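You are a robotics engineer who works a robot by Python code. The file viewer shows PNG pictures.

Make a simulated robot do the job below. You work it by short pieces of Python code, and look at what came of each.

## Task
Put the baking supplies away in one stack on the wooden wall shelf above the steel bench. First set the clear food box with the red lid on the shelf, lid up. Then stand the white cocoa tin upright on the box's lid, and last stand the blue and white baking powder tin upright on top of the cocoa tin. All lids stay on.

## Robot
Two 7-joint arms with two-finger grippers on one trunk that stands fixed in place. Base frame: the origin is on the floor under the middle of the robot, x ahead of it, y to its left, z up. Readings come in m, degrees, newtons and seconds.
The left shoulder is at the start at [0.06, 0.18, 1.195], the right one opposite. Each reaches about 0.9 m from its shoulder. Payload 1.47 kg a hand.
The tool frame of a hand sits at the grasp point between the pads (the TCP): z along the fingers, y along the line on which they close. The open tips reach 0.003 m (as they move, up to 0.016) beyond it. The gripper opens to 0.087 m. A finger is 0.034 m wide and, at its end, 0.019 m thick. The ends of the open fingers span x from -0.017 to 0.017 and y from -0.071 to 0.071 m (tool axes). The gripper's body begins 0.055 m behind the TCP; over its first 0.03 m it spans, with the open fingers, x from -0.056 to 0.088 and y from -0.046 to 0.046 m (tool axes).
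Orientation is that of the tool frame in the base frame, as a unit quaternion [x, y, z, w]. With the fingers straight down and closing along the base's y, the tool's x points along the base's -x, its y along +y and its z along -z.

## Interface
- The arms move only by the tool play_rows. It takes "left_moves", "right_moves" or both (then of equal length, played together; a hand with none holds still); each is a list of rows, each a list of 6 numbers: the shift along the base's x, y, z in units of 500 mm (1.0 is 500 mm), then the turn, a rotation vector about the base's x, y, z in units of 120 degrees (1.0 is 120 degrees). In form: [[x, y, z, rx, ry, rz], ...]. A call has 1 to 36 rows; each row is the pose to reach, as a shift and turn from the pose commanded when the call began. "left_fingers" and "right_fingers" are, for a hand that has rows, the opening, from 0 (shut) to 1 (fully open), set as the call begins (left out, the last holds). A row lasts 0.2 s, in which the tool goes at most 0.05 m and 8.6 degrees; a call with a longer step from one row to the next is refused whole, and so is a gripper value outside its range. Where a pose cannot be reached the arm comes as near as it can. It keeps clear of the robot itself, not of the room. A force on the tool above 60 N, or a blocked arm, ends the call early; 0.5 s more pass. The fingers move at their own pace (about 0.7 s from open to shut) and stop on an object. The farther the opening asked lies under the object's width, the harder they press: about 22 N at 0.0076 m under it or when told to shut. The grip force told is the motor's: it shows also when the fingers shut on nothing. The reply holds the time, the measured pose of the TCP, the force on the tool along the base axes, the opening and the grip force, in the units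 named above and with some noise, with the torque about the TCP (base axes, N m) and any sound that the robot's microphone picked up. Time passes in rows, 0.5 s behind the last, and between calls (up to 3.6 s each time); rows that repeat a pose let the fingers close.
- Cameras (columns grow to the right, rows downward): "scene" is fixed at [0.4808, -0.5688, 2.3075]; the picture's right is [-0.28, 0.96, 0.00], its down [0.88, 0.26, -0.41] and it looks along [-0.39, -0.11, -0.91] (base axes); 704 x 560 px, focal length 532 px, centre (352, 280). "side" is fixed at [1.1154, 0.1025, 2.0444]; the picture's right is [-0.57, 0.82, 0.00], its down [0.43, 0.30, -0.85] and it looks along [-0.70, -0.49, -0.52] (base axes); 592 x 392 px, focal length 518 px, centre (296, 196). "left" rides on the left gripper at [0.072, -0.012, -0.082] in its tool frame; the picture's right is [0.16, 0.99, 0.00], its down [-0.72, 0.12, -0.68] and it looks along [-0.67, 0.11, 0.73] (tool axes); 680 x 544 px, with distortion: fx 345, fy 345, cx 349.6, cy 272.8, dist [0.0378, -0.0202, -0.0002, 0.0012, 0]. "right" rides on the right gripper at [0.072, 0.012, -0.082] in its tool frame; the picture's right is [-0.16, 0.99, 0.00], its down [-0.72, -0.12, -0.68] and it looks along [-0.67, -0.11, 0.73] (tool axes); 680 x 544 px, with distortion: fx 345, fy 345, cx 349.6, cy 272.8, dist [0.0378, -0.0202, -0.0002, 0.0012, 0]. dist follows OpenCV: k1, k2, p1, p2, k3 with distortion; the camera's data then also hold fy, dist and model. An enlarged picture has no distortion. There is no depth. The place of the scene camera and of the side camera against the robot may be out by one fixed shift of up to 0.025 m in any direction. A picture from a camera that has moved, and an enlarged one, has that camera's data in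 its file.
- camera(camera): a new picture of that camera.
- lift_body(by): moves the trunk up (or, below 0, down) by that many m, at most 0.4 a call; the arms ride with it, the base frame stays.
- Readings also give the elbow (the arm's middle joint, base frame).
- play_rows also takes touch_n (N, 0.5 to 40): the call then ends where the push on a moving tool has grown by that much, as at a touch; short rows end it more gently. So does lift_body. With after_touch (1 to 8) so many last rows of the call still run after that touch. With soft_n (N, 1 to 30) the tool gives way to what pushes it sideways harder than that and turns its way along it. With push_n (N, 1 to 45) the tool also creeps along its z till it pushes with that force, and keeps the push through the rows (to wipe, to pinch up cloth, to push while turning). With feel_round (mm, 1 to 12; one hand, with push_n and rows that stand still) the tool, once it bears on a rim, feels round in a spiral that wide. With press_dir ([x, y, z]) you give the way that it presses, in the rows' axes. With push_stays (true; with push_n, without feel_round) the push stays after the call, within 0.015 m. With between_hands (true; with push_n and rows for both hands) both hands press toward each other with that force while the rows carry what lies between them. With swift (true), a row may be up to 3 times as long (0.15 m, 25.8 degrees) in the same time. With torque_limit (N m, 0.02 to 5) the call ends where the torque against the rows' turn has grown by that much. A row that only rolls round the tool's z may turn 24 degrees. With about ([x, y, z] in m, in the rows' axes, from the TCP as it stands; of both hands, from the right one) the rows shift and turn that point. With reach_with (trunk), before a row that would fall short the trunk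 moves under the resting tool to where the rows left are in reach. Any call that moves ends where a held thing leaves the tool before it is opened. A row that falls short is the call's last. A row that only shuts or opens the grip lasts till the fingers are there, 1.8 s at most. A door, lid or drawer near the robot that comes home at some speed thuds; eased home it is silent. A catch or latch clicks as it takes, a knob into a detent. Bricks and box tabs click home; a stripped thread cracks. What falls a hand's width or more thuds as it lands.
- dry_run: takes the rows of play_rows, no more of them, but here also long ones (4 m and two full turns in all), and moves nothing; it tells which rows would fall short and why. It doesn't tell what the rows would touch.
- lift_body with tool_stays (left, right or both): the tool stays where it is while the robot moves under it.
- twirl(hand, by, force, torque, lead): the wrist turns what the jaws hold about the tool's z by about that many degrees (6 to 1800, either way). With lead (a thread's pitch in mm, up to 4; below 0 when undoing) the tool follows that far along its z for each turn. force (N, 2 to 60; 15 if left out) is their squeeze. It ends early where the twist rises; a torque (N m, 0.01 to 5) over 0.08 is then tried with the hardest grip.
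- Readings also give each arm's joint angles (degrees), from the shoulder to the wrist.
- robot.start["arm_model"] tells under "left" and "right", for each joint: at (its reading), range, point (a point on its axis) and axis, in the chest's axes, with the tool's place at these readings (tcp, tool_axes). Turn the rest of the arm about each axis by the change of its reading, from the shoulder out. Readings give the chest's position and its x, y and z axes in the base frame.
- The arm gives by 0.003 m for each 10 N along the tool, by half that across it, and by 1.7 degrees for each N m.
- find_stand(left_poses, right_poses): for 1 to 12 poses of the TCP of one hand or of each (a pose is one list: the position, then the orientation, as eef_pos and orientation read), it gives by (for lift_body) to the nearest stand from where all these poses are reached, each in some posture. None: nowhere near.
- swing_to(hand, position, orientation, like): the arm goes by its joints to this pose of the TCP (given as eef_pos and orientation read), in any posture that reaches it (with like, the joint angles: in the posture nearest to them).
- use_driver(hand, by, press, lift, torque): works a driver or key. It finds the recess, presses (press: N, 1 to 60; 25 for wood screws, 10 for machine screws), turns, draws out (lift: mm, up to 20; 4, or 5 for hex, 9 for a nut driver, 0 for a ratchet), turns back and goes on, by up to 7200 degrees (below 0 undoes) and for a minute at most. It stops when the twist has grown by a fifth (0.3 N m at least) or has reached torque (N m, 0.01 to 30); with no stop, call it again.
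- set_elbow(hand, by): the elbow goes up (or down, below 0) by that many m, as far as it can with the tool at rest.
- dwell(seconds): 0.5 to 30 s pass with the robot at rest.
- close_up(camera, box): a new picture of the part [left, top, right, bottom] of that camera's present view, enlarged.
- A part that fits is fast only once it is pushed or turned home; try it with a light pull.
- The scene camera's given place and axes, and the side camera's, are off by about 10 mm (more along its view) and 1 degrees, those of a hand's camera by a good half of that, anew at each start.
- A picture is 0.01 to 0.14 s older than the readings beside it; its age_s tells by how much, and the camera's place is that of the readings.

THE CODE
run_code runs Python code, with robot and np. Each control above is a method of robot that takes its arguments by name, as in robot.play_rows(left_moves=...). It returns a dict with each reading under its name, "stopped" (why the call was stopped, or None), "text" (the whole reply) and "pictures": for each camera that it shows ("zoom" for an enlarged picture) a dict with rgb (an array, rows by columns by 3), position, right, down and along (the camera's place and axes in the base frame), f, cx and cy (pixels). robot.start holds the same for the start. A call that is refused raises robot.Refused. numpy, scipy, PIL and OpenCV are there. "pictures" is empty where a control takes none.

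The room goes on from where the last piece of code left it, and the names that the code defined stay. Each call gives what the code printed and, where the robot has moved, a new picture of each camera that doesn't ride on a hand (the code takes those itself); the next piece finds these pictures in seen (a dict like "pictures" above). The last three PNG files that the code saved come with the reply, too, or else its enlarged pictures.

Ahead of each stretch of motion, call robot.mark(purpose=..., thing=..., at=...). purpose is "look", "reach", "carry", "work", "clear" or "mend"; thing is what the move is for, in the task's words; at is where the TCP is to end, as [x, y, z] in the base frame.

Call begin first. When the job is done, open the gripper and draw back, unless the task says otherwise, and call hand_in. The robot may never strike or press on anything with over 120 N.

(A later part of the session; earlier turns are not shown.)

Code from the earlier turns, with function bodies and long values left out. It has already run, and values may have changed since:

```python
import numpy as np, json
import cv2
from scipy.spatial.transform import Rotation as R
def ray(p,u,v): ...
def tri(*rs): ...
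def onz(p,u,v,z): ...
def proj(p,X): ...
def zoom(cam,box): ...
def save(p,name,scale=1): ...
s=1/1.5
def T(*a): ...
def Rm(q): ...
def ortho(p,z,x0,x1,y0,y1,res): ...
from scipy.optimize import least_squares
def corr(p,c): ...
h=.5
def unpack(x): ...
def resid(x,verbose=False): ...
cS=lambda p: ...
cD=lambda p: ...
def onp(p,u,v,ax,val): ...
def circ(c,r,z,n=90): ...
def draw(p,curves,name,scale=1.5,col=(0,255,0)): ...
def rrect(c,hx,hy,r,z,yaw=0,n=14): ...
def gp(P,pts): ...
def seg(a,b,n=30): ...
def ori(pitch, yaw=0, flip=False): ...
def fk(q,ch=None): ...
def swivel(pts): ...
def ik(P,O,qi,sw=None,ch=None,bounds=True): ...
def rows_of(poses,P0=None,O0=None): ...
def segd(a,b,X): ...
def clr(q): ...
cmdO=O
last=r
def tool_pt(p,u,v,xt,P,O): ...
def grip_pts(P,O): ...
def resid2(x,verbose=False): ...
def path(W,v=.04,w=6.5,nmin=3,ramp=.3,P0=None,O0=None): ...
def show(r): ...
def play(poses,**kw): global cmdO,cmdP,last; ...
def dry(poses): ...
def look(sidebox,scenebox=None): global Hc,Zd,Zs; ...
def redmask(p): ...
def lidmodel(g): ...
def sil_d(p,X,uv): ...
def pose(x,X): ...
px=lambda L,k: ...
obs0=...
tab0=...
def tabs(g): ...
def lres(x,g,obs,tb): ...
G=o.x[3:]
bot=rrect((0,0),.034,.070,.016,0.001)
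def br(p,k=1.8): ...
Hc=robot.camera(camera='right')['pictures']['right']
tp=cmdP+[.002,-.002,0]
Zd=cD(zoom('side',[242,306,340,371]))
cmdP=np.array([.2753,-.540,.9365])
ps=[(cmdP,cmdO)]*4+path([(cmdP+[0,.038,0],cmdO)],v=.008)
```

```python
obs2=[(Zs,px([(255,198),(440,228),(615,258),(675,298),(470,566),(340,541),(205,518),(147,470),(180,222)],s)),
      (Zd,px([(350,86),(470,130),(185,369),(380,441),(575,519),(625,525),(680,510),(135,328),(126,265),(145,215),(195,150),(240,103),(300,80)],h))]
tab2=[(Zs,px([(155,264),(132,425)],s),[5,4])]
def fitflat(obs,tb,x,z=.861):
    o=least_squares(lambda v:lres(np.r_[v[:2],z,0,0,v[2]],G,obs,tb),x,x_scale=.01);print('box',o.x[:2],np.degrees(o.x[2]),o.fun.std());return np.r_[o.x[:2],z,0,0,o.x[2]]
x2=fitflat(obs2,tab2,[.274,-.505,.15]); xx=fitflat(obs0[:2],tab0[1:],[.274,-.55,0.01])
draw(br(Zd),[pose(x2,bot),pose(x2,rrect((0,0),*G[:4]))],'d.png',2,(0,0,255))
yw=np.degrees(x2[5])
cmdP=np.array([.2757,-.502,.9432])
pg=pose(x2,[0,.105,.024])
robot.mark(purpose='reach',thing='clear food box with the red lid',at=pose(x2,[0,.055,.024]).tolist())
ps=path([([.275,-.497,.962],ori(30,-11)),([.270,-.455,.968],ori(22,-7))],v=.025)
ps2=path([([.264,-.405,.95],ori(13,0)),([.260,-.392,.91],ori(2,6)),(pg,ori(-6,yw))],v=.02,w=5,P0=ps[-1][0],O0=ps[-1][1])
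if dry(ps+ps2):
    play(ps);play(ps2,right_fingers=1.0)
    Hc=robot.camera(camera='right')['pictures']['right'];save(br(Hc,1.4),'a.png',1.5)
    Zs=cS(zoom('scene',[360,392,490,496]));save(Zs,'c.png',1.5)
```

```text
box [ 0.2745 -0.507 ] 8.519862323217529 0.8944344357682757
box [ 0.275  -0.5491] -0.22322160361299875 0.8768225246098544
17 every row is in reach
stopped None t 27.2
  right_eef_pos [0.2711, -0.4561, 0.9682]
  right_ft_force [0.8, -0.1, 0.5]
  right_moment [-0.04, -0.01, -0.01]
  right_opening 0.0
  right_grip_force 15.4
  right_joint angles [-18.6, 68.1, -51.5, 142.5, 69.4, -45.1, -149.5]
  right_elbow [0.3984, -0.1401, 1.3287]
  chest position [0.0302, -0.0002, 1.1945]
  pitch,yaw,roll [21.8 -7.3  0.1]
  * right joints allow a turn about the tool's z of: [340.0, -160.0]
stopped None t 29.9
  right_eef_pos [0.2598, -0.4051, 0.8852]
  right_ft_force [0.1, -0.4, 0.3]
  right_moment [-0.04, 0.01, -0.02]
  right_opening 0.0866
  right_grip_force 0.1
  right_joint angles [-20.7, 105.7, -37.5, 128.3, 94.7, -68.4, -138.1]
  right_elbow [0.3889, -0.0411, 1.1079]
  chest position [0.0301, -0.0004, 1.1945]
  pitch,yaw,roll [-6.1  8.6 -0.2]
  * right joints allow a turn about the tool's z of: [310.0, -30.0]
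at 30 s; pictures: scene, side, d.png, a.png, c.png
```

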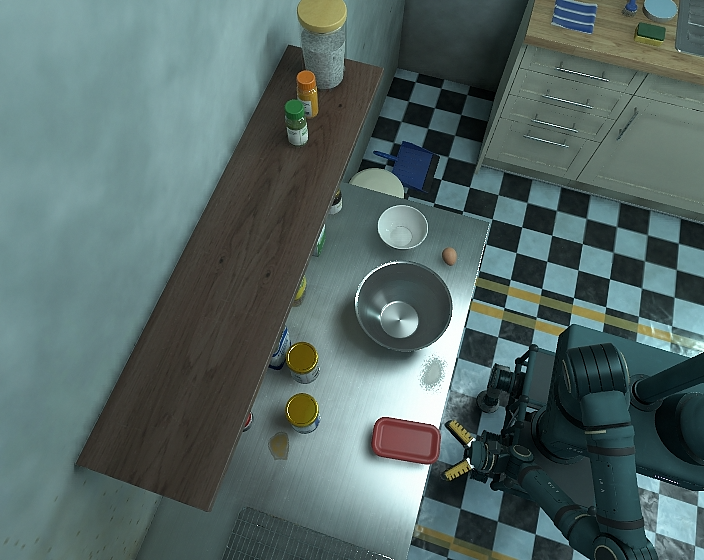

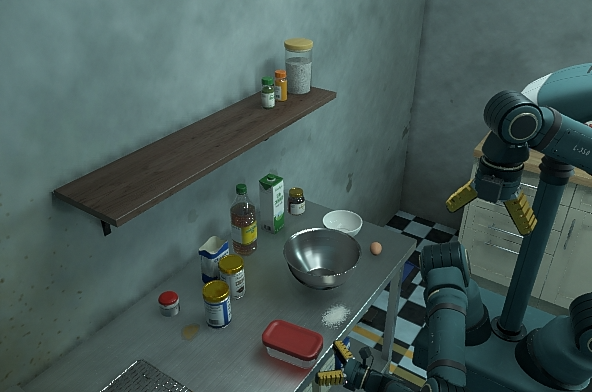

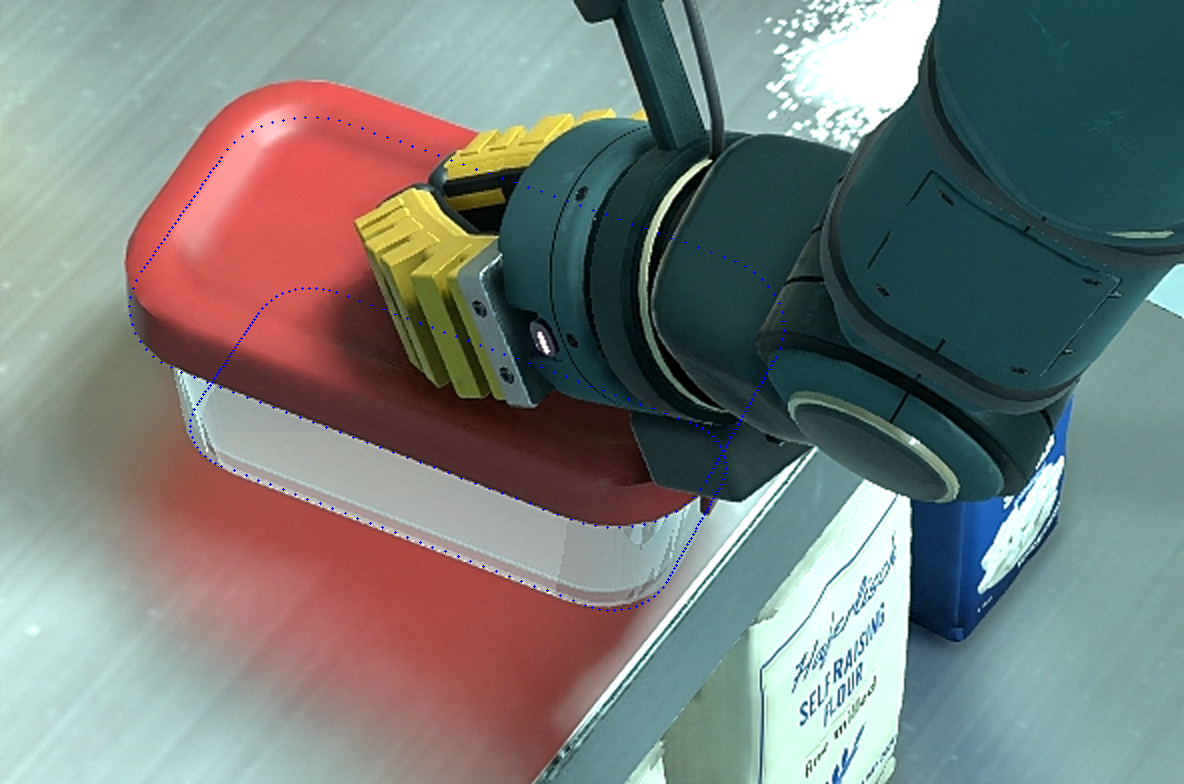

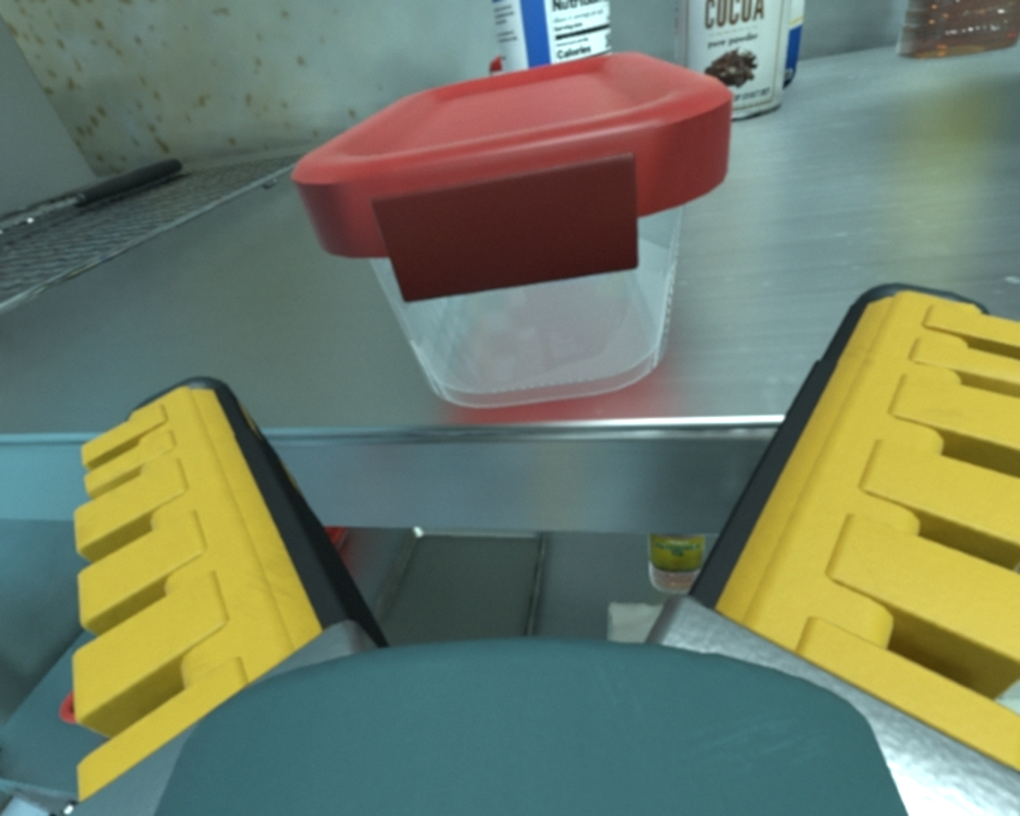

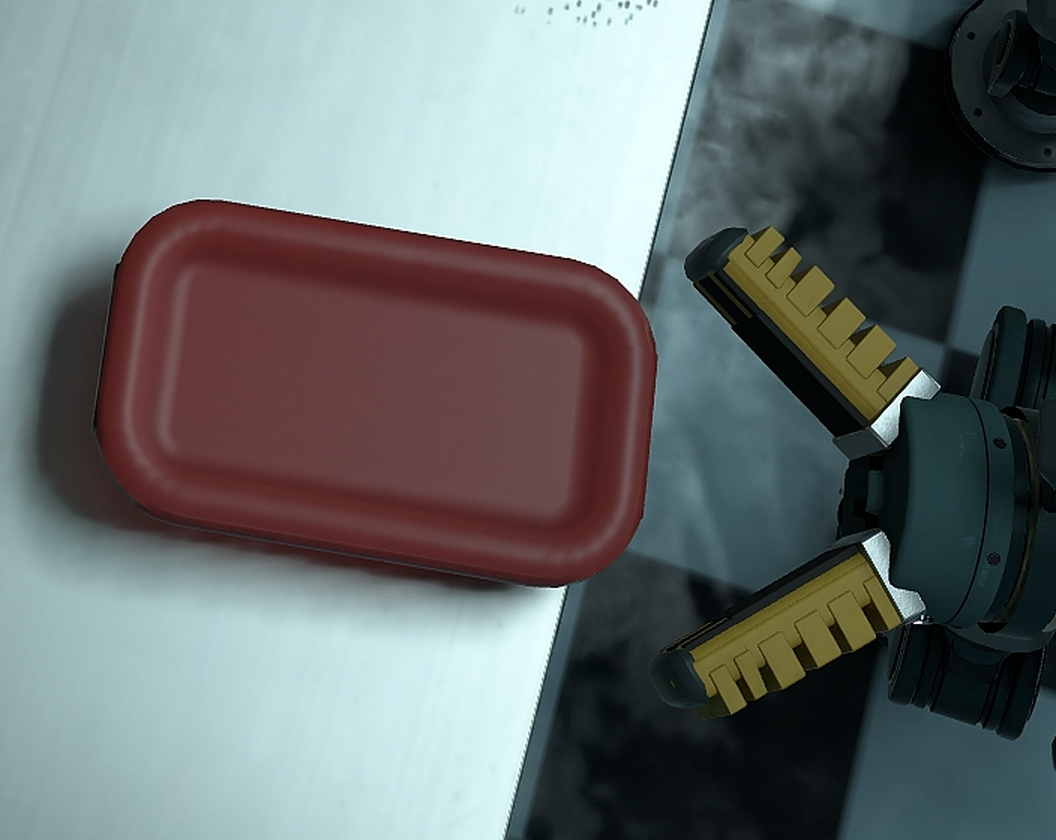

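```python
cmdP=cmdP+[.001,-.0015,0]
def tabpose(Hc,uv,x):
    o=least_squares(lambda v:(proj(Hc,pose(np.r_[v[:2],.861,0,0,v[2]],tabs(G)[:4]))-px(uv,s)).ravel(),x);print(o.x[:2],np.degrees(o.x[2]),o.fun.std())
tabpose(Hc,[(372,201),(635,154),(406,303),(638,267)],[.274,-.507,.15])
gp_=pose(x2,[0,.052,.025])
r=play(path([(gp_,ori(-6,yw))],v=.012),touch_n=4)
if not r['stopped']:
    play([(cmdP,cmdO)],right_fingers=0.066/.087)
look([250,312,370,392],[360,392,490,496]);save(br(Zd)['rgb'],'b.png',2);save(br(Hc,1.4),'a.png',1.5)
```

```text
[ 0.276  -0.5037] 10.081005505013858 0.5228636354423404
stopped None t 32.6
  right_eef_pos [0.2659, -0.4542, 0.8867]
  right_ft_force [0.0, 0.5, 0.1]
  right_moment [0.06, 0.0, -0.01]
  right_opening 0.0866
  right_grip_force 0.1
  right_joint angles [-12.7, 104.2, -43.6, 126.3, 86.1, -69.3, -136.1]
  right_elbow [0.4017, -0.0905, 1.105]
  chest position [0.0307, 0.0014, 1.1952]
  pitch,yaw,roll [-6.1  8.6 -0.2]
  * right joints allow a turn about the tool's z of: [310.0, -30.0]
stopped None t 33.4
  right_eef_pos [0.2659, -0.4542, 0.8867]
  right_ft_force [0.4, -0.5, 0.1]
  right_moment [-0.01, 0.02, -0.02]
  right_opening 0.0691
  right_grip_force 7.3
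  right_joint angles [-12.8, 104.2, -43.6, 126.3, 86.1, -69.2, -136.1]
  right_elbow [0.4017, -0.0905, 1.105]
  chest position [0.0307, 0.0014, 1.1952]
  pitch,yaw,roll [-6.1  8.6 -0.2]
  * right joints allow a turn about the tool's z of: [310.0, -30.0]
at 33 s; pictures: scene, side, c.png, b.png, a.png
```

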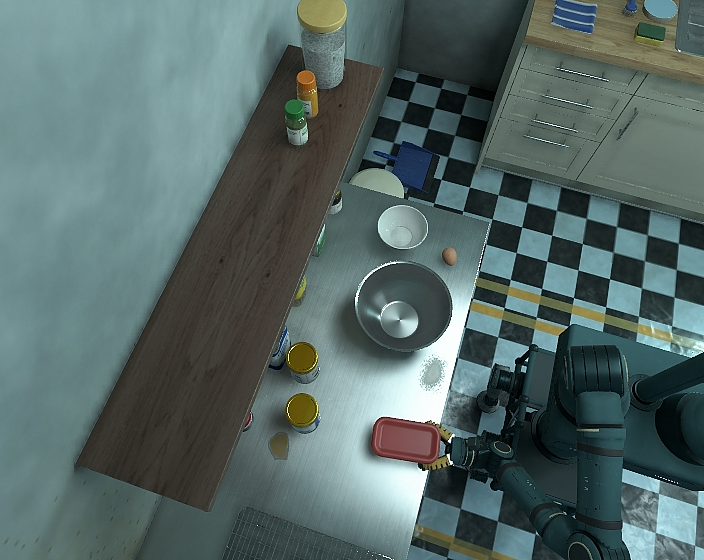

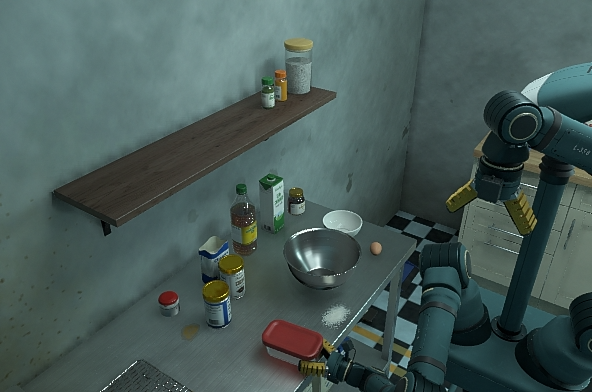

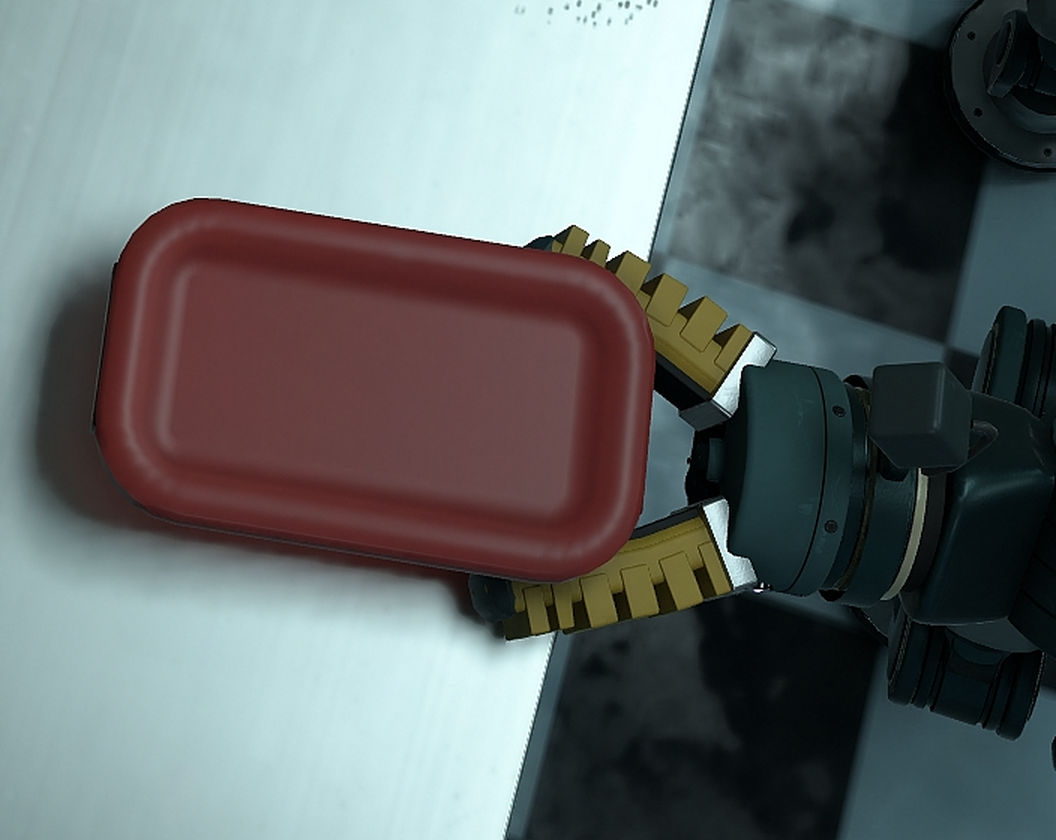

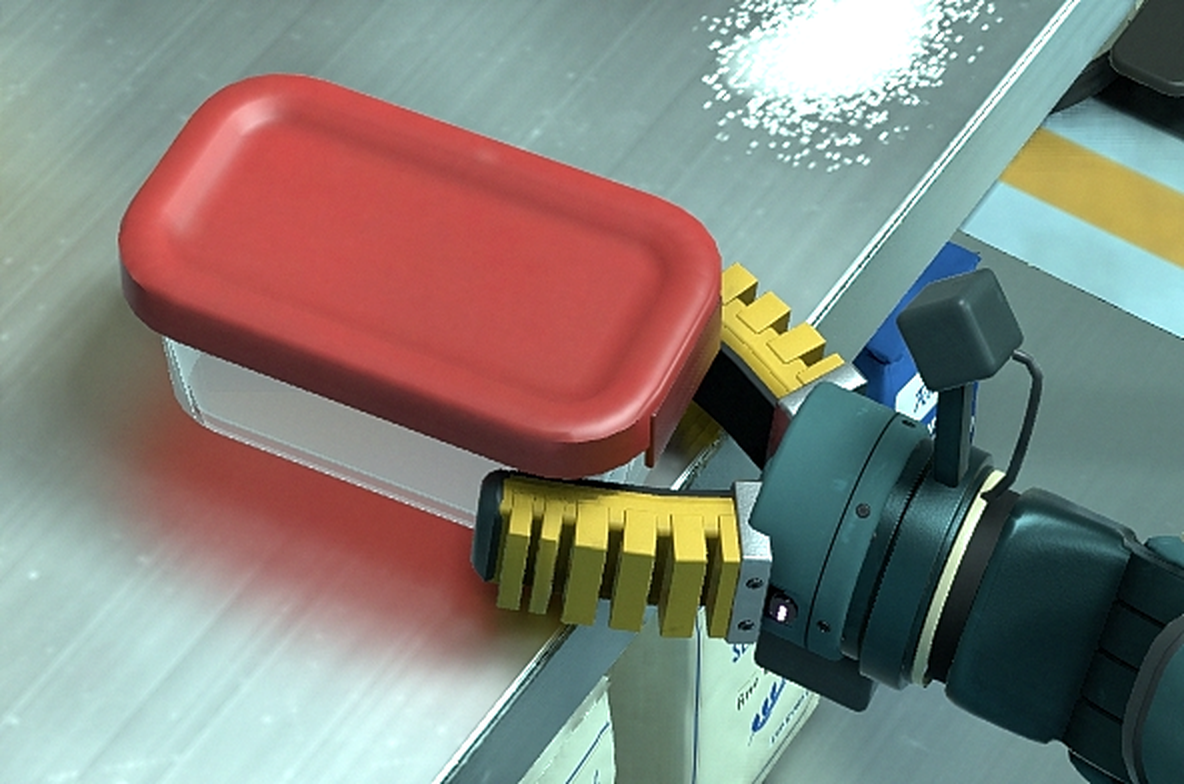

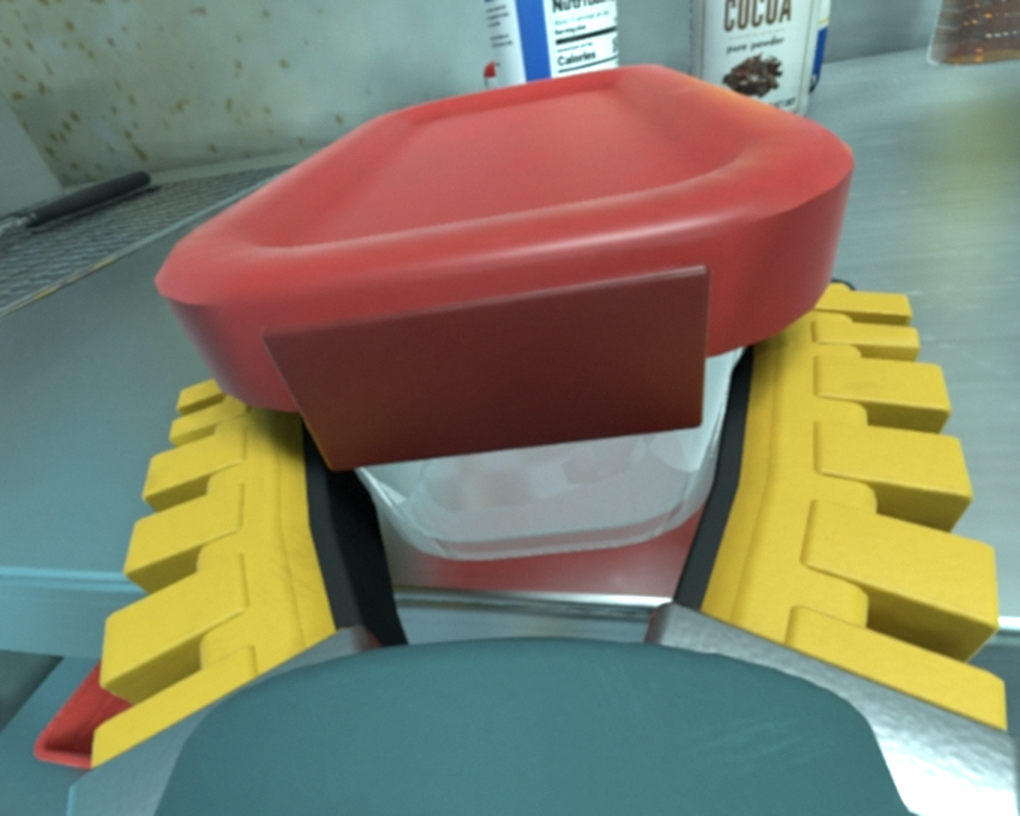

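```python
Ha=robot.camera(camera='right')['pictures']['right']
def shift(A,B,box):
    l,t,r_,b=box;a=cv2.cvtColor(np.ascontiguousarray(A['rgb']),cv2.COLOR_RGB2GRAY)[t:b,l:r_];c=cv2.cvtColor(np.ascontiguousarray(B['rgb']),cv2.COLOR_RGB2GRAY)
    m=cv2.matchTemplate(c,a,cv2.TM_CCOEFF_NORMED);_,v,_,(x,y)=cv2.minMaxLoc(m);return x-l,y-t,round(v,2)
TB=[200,170,480,300]
print('creep',shift(Hc,Ha,TB))
play([(cmdP,cmdO)],right_fingers=0.059/.087)
look([250,312,370,392],[360,392,490,496]);save(br(Zd)['rgb'],'b.png',2);save(br(Hc,1.4),'a.png',1.5)
print('shift',shift(Ha,Hc,TB))
```

```text
creep (0, 0, 1.0)
stopped None t 34.1
  right_eef_pos [0.2659, -0.4541, 0.8867]
  right_ft_force [0.2, 0.3, -0.5]
  right_moment [0.03, -0.01, -0.01]
  right_opening 0.0671
  right_grip_force 19.1
  right_joint angles [-12.8, 104.2, -43.5, 126.3, 86.1, -69.2, -136.1]
  right_elbow [0.4017, -0.0905, 1.105]
  chest position [0.0307, 0.0014, 1.1952]
  pitch,yaw,roll [-5.9  8.5 -0.1]
  * right joints allow a turn about the tool's z of: [310.0, -30.0]
shift (-1, -2, 0.98)
at 34 s; pictures: scene, side, c.png, b.png, a.png
```

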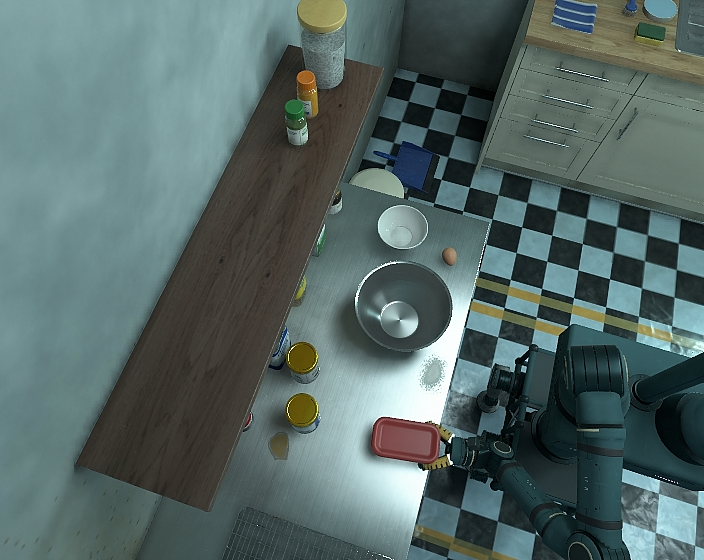

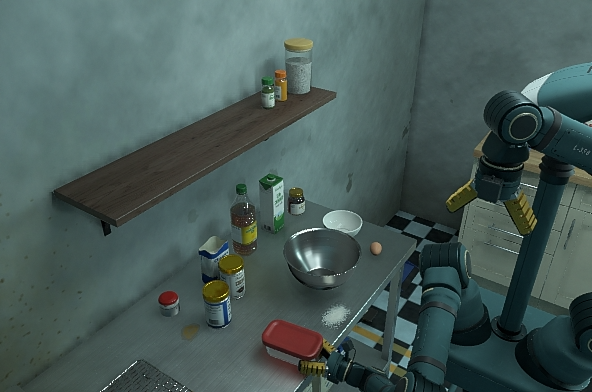

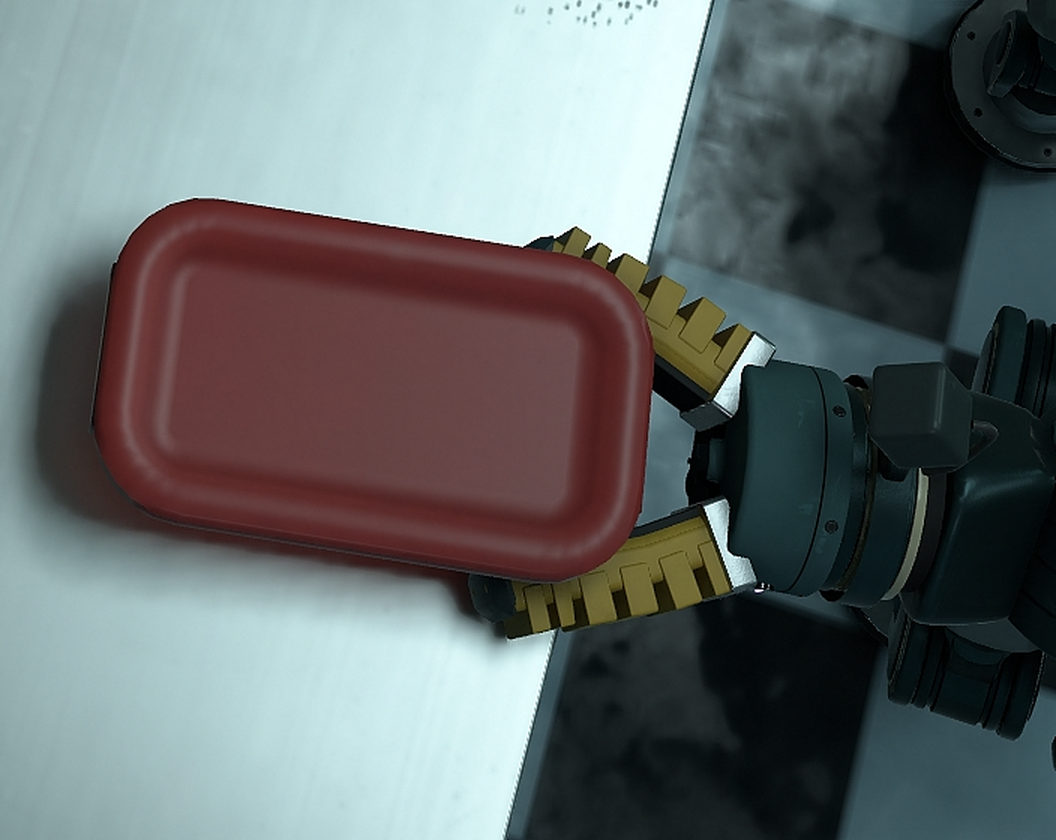

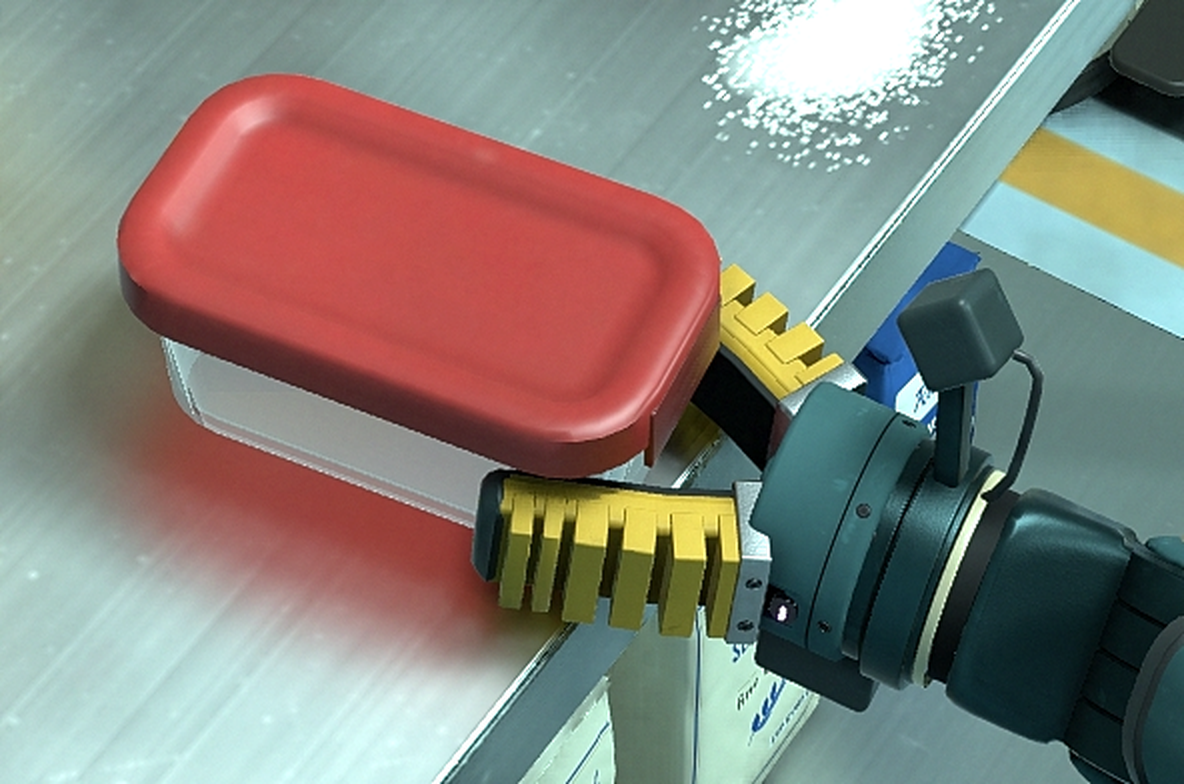

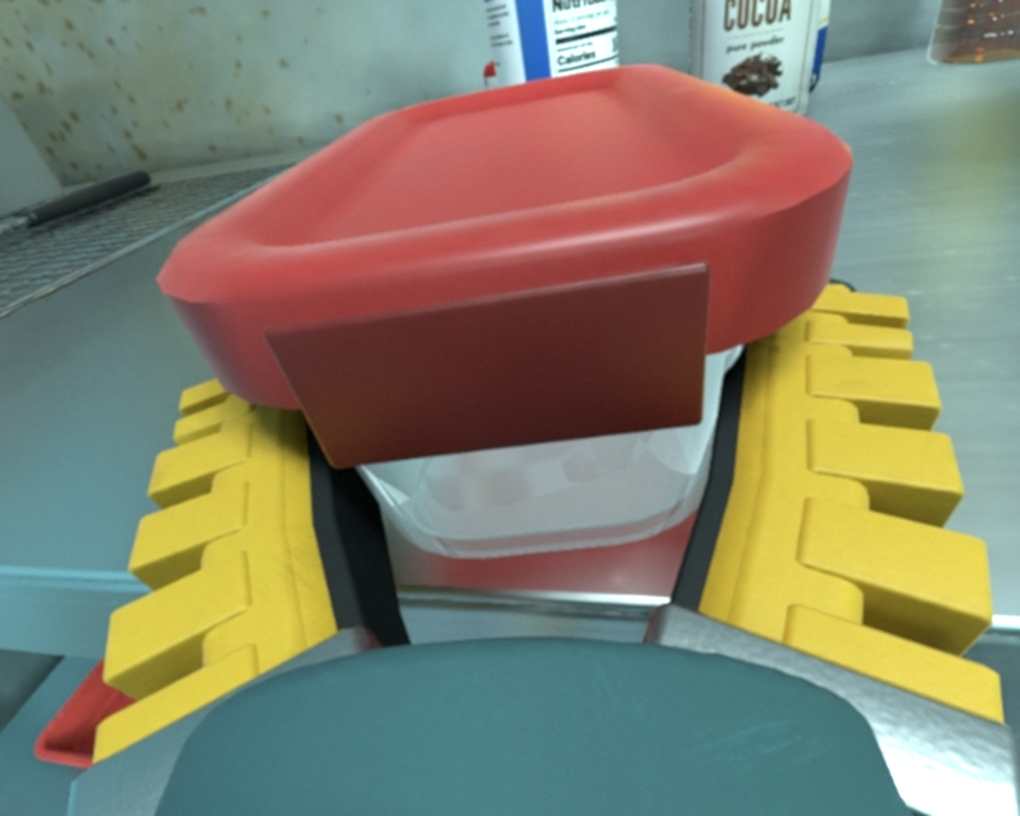

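```python
Hg=robot.camera(camera='right')['pictures']['right'];print('creep',shift(Hc,Hg,TB))
Pg=np.array([.2659,-.4541,.8867]);Og=cmdO
robot.mark(purpose='carry',thing='clear food box with the red lid',at=[.15,-.848,1.396])
cmdP=Pg.copy()
ps=path([(Pg+[.002,-.008,.018],cmdO)],v=.008);play(ps)
look([250,312,370,392],[360,392,490,496]);save(br(Zd)['rgb'],'b.png',2);save(br(Hc,1.4),'a.png',1.5)
FB=[280,35,470,110]
print('shift',shift(Hg,Hc,TB),shift(Hg,Hc,FB))
```

```text
creep (0, 0, 1.0)
stopped None t 35.6
  right_eef_pos [0.2673, -0.4631, 0.9027]
  right_ft_force [0.6, -0.5, -0.8]
  right_moment [0.08, 0.0, 0.02]
  right_opening 0.0663
  right_grip_force 22.6
  right_joint angles [-13.2, 102.3, -45.5, 128.7, 83.6, -68.2, -135.2]
  right_elbow [0.4049, -0.0912, 1.1167]
  chest position [0.0308, 0.0013, 1.1952]
  pitch,yaw,roll [-5.9  8.5 -0.1]
  * right joints allow a turn about the tool's z of: [320.0, -30.0]
shift (0, -20, 0.91) (5, 31, 0.71)
at 36 s; pictures: scene, side, c.png, b.png, a.png
```

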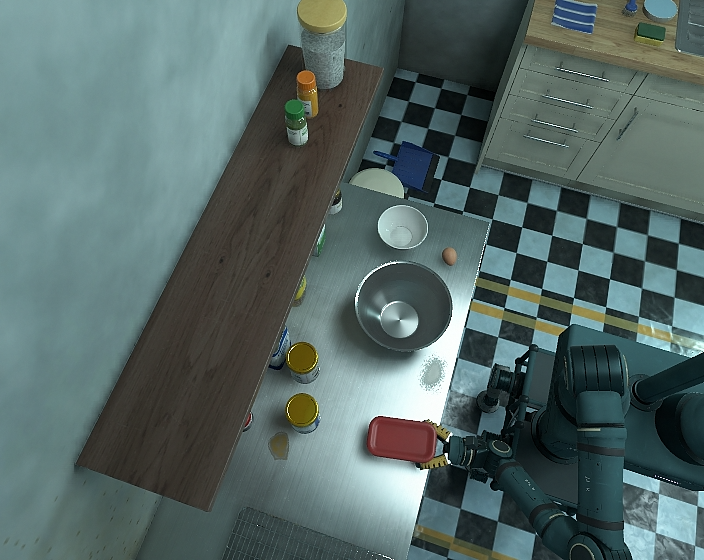

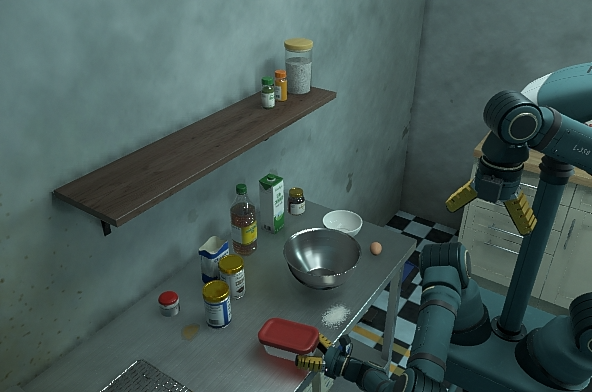

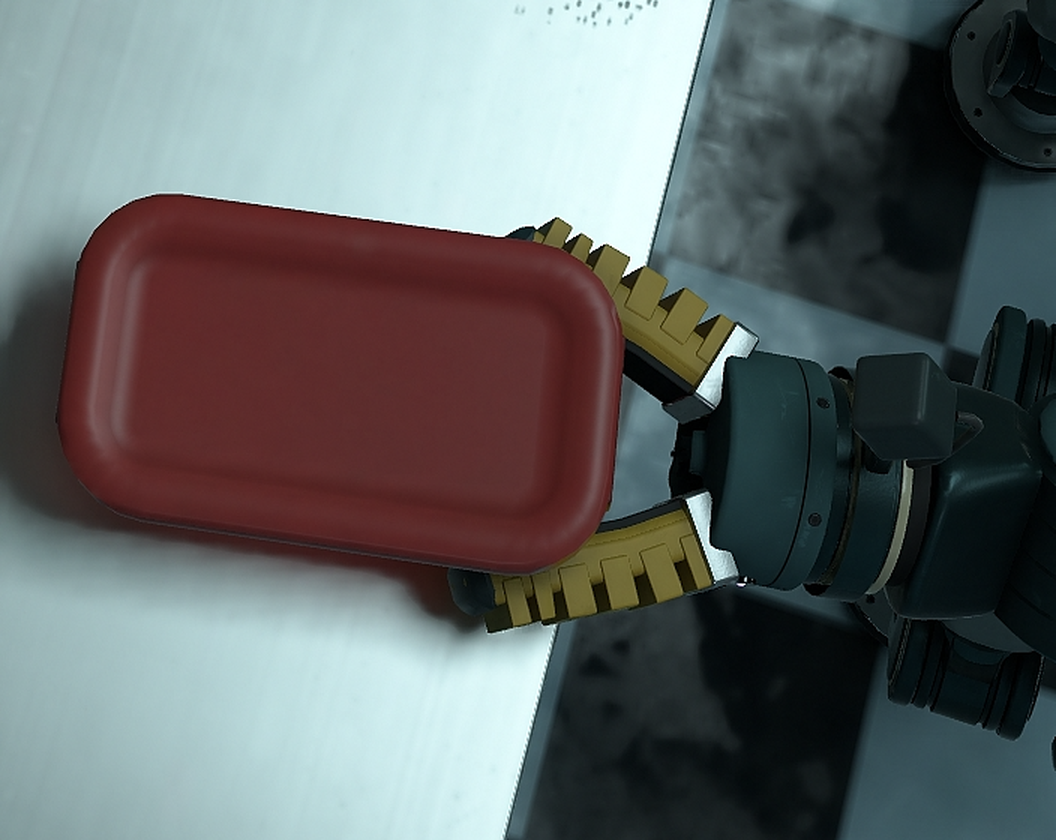

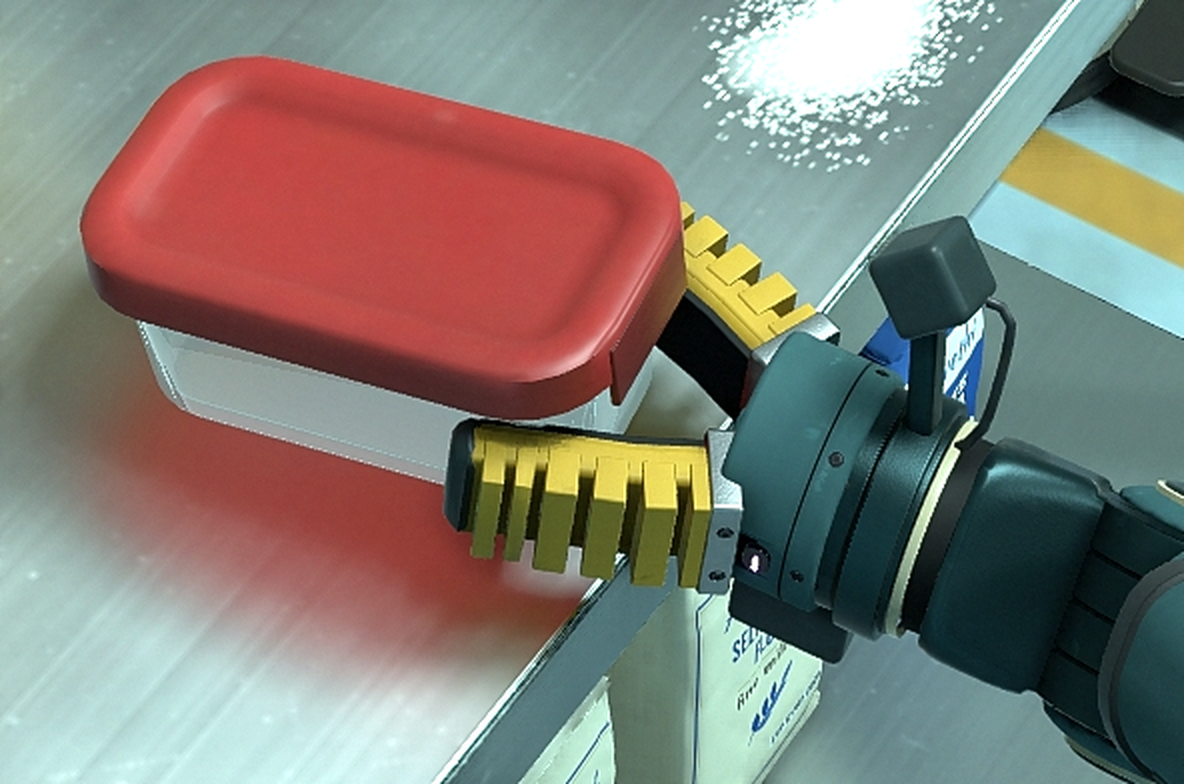

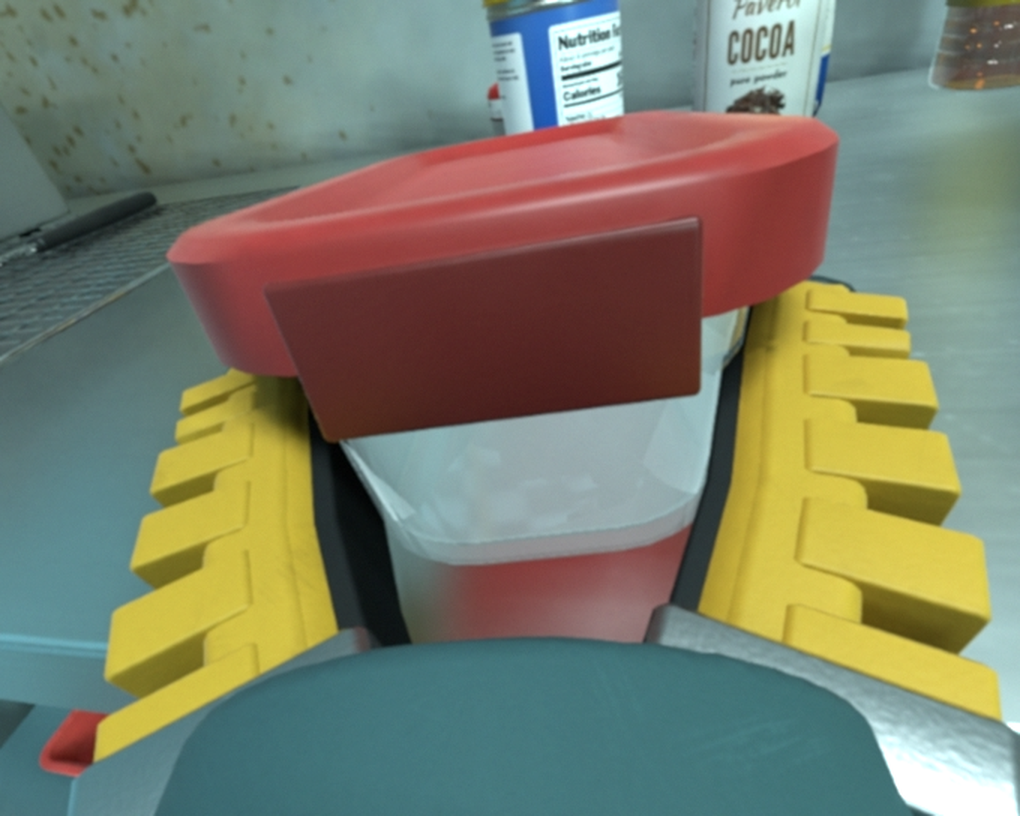

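```python
obs3=[(Zs,px([(175,194),(350,217),(505,239),(555,246),(608,290),(585,550),(530,572),(480,569),(300,541),(130,516),(75,472),(105,217)],s)),
      (Zd,px([(300,61),(460,102),(610,141),(668,176),(140,320),(320,372),(480,415),(530,419),(590,404),(100,292),(80,225),(100,178),(150,115),(190,75),(250,55)],h))]
tab3=[(Zs,px([(78,262),(56,422),(622,335),(609,505)],s),[5,4,1,0]),(Zd,px([(612,353),(616,404)],h),[0,2])]
def fit6(obs,tb,x):
    o=least_squares(lambda v:lres(v,G,obs,tb),x,x_scale=.01);print('box',o.x[:3],'yaw,pitch,roll',R.from_rotvec(o.x[3:]).as_euler('ZXY',degrees=True),o.fun.std());print(' bottom ends',pose(o.x,np.array([[0,.068,0],[0,-.068,0]])).round(4).tolist());return o.x
x3=fit6(obs3,tab3,x2+[0,-.01,.01,.1,0,0])
Pm=np.array(last['right_eef_pos'])
print('TCP in box frame now',R.from_rotvec(x3[3:]).inv().apply(Pm-x3[:3]),'before',R.from_rotvec(x2[3:]).inv().apply(Pg-x2[:3]))
Hb=robot.camera(camera='right')['pictures']['right'];print('creep',shift(Hc,Hb,TB))
# hand camera only fits
oA=[(Hg,px([(160,280),(185,237),(290,168),(385,112),(490,90),(620,66),(665,66),(740,93),(820,122),(850,152),(835,250),(810,312),(750,342),(260,405),(215,372)],s))]
tA=[(Hg,px([(265,333),(707,263),(335,470),(702,422)],s),[0,1,2,3])]
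oB=[(Hc,px([(167,257),(200,222),(300,187),(410,153),(500,135),(620,115),(665,110),(740,113),(805,117),(838,140),(825,245),(805,283),(750,306),(265,375),(222,360)],s))]
tB=[(Hc,px([(264,288),(699,217),(327,442),(700,392)],s),[0,1,2,3])]
xA=fit6(oA,tA,x2);xB=fit6(oB,tB,x3)
for xq,P in((xA,Pg),(xB,Pm)):
    print([R.from_rotvec(xq[3:]).inv().apply(P+cmdO.apply([a,0,-.005])-xq[:3]).round(4) for a in(.015,0,-.015)])
```

```text
box [ 0.2781 -0.5115  0.8713] yaw,pitch,roll [ 8.8894  6.497  -2.2418] 0.750792099389028
 bottom ends [[0.2677, -0.4447, 0.879], [0.2886, -0.5782, 0.8636]]
TCP in box frame now [-0.0022  0.0527  0.0257] before [-0.0006  0.0536  0.0257]
creep (0, 0, 1.0)
box [ 0.2712 -0.5032  0.8611] yaw,pitch,roll [8.9716 0.4875 0.241 ] 0.5328321285960282
 bottom ends [[0.2606, -0.4361, 0.8617], [0.2818, -0.5704, 0.8605]]
box [ 0.2735 -0.5074  0.8724] yaw,pitch,roll [9.1612 7.3776 0.0634] 0.639184180551957
 bottom ends [[0.2628, -0.4408, 0.8811], [0.2843, -0.5739, 0.8636]]
[array([0.0023, 0.0562, 0.0395]), array([0.0024, 0.0545, 0.0246]), array([0.0024, 0.0528, 0.0097])]
[array([0.0009, 0.0565, 0.0378]), array([0.0009, 0.0531, 0.0232]), array([0.0009, 0.0496, 0.0086])]
at 36 s; pictures: none, as the robot has not moved
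```

```python
ps=path([(cmdP+[.001,-.004,.006],ori(-13,yw))],v=.008,w=2.5);play(ps)
look([250,305,370,385],[355,390,485,494]);save(br(Zd)['rgb'],'b.png',2);save(br(Hc,1.4),'a.png',1.5)
FB=[280,70,470,130]
print('shift',shift(Hb,Hc,TB),shift(Hb,Hc,FB))
```

```text
stopped None t 36.7
  right_eef_pos [0.2693, -0.4668, 0.9081]
  right_ft_force [-1.0, 0.3, -0.7]
  right_moment [0.07, 0.03, 0.0]
  right_opening 0.0663
  right_grip_force 21.6
  right_joint angles [-12.3, 105.0, -46.4, 125.4, 89.7, -71.9, -137.8]
  right_elbow [0.4049, -0.0952, 1.0964]
  chest position [0.0307, 0.0014, 1.1952]
  pitch,yaw,roll [-12.7   8.3  -0.2]
  * right joints allow a turn about the tool's z of: [310.0, -30.0]
shift (0, -2, 0.99) (0, -1, 0.54)
at 37 s; pictures: scene, side, c.png, b.png, a.png
```

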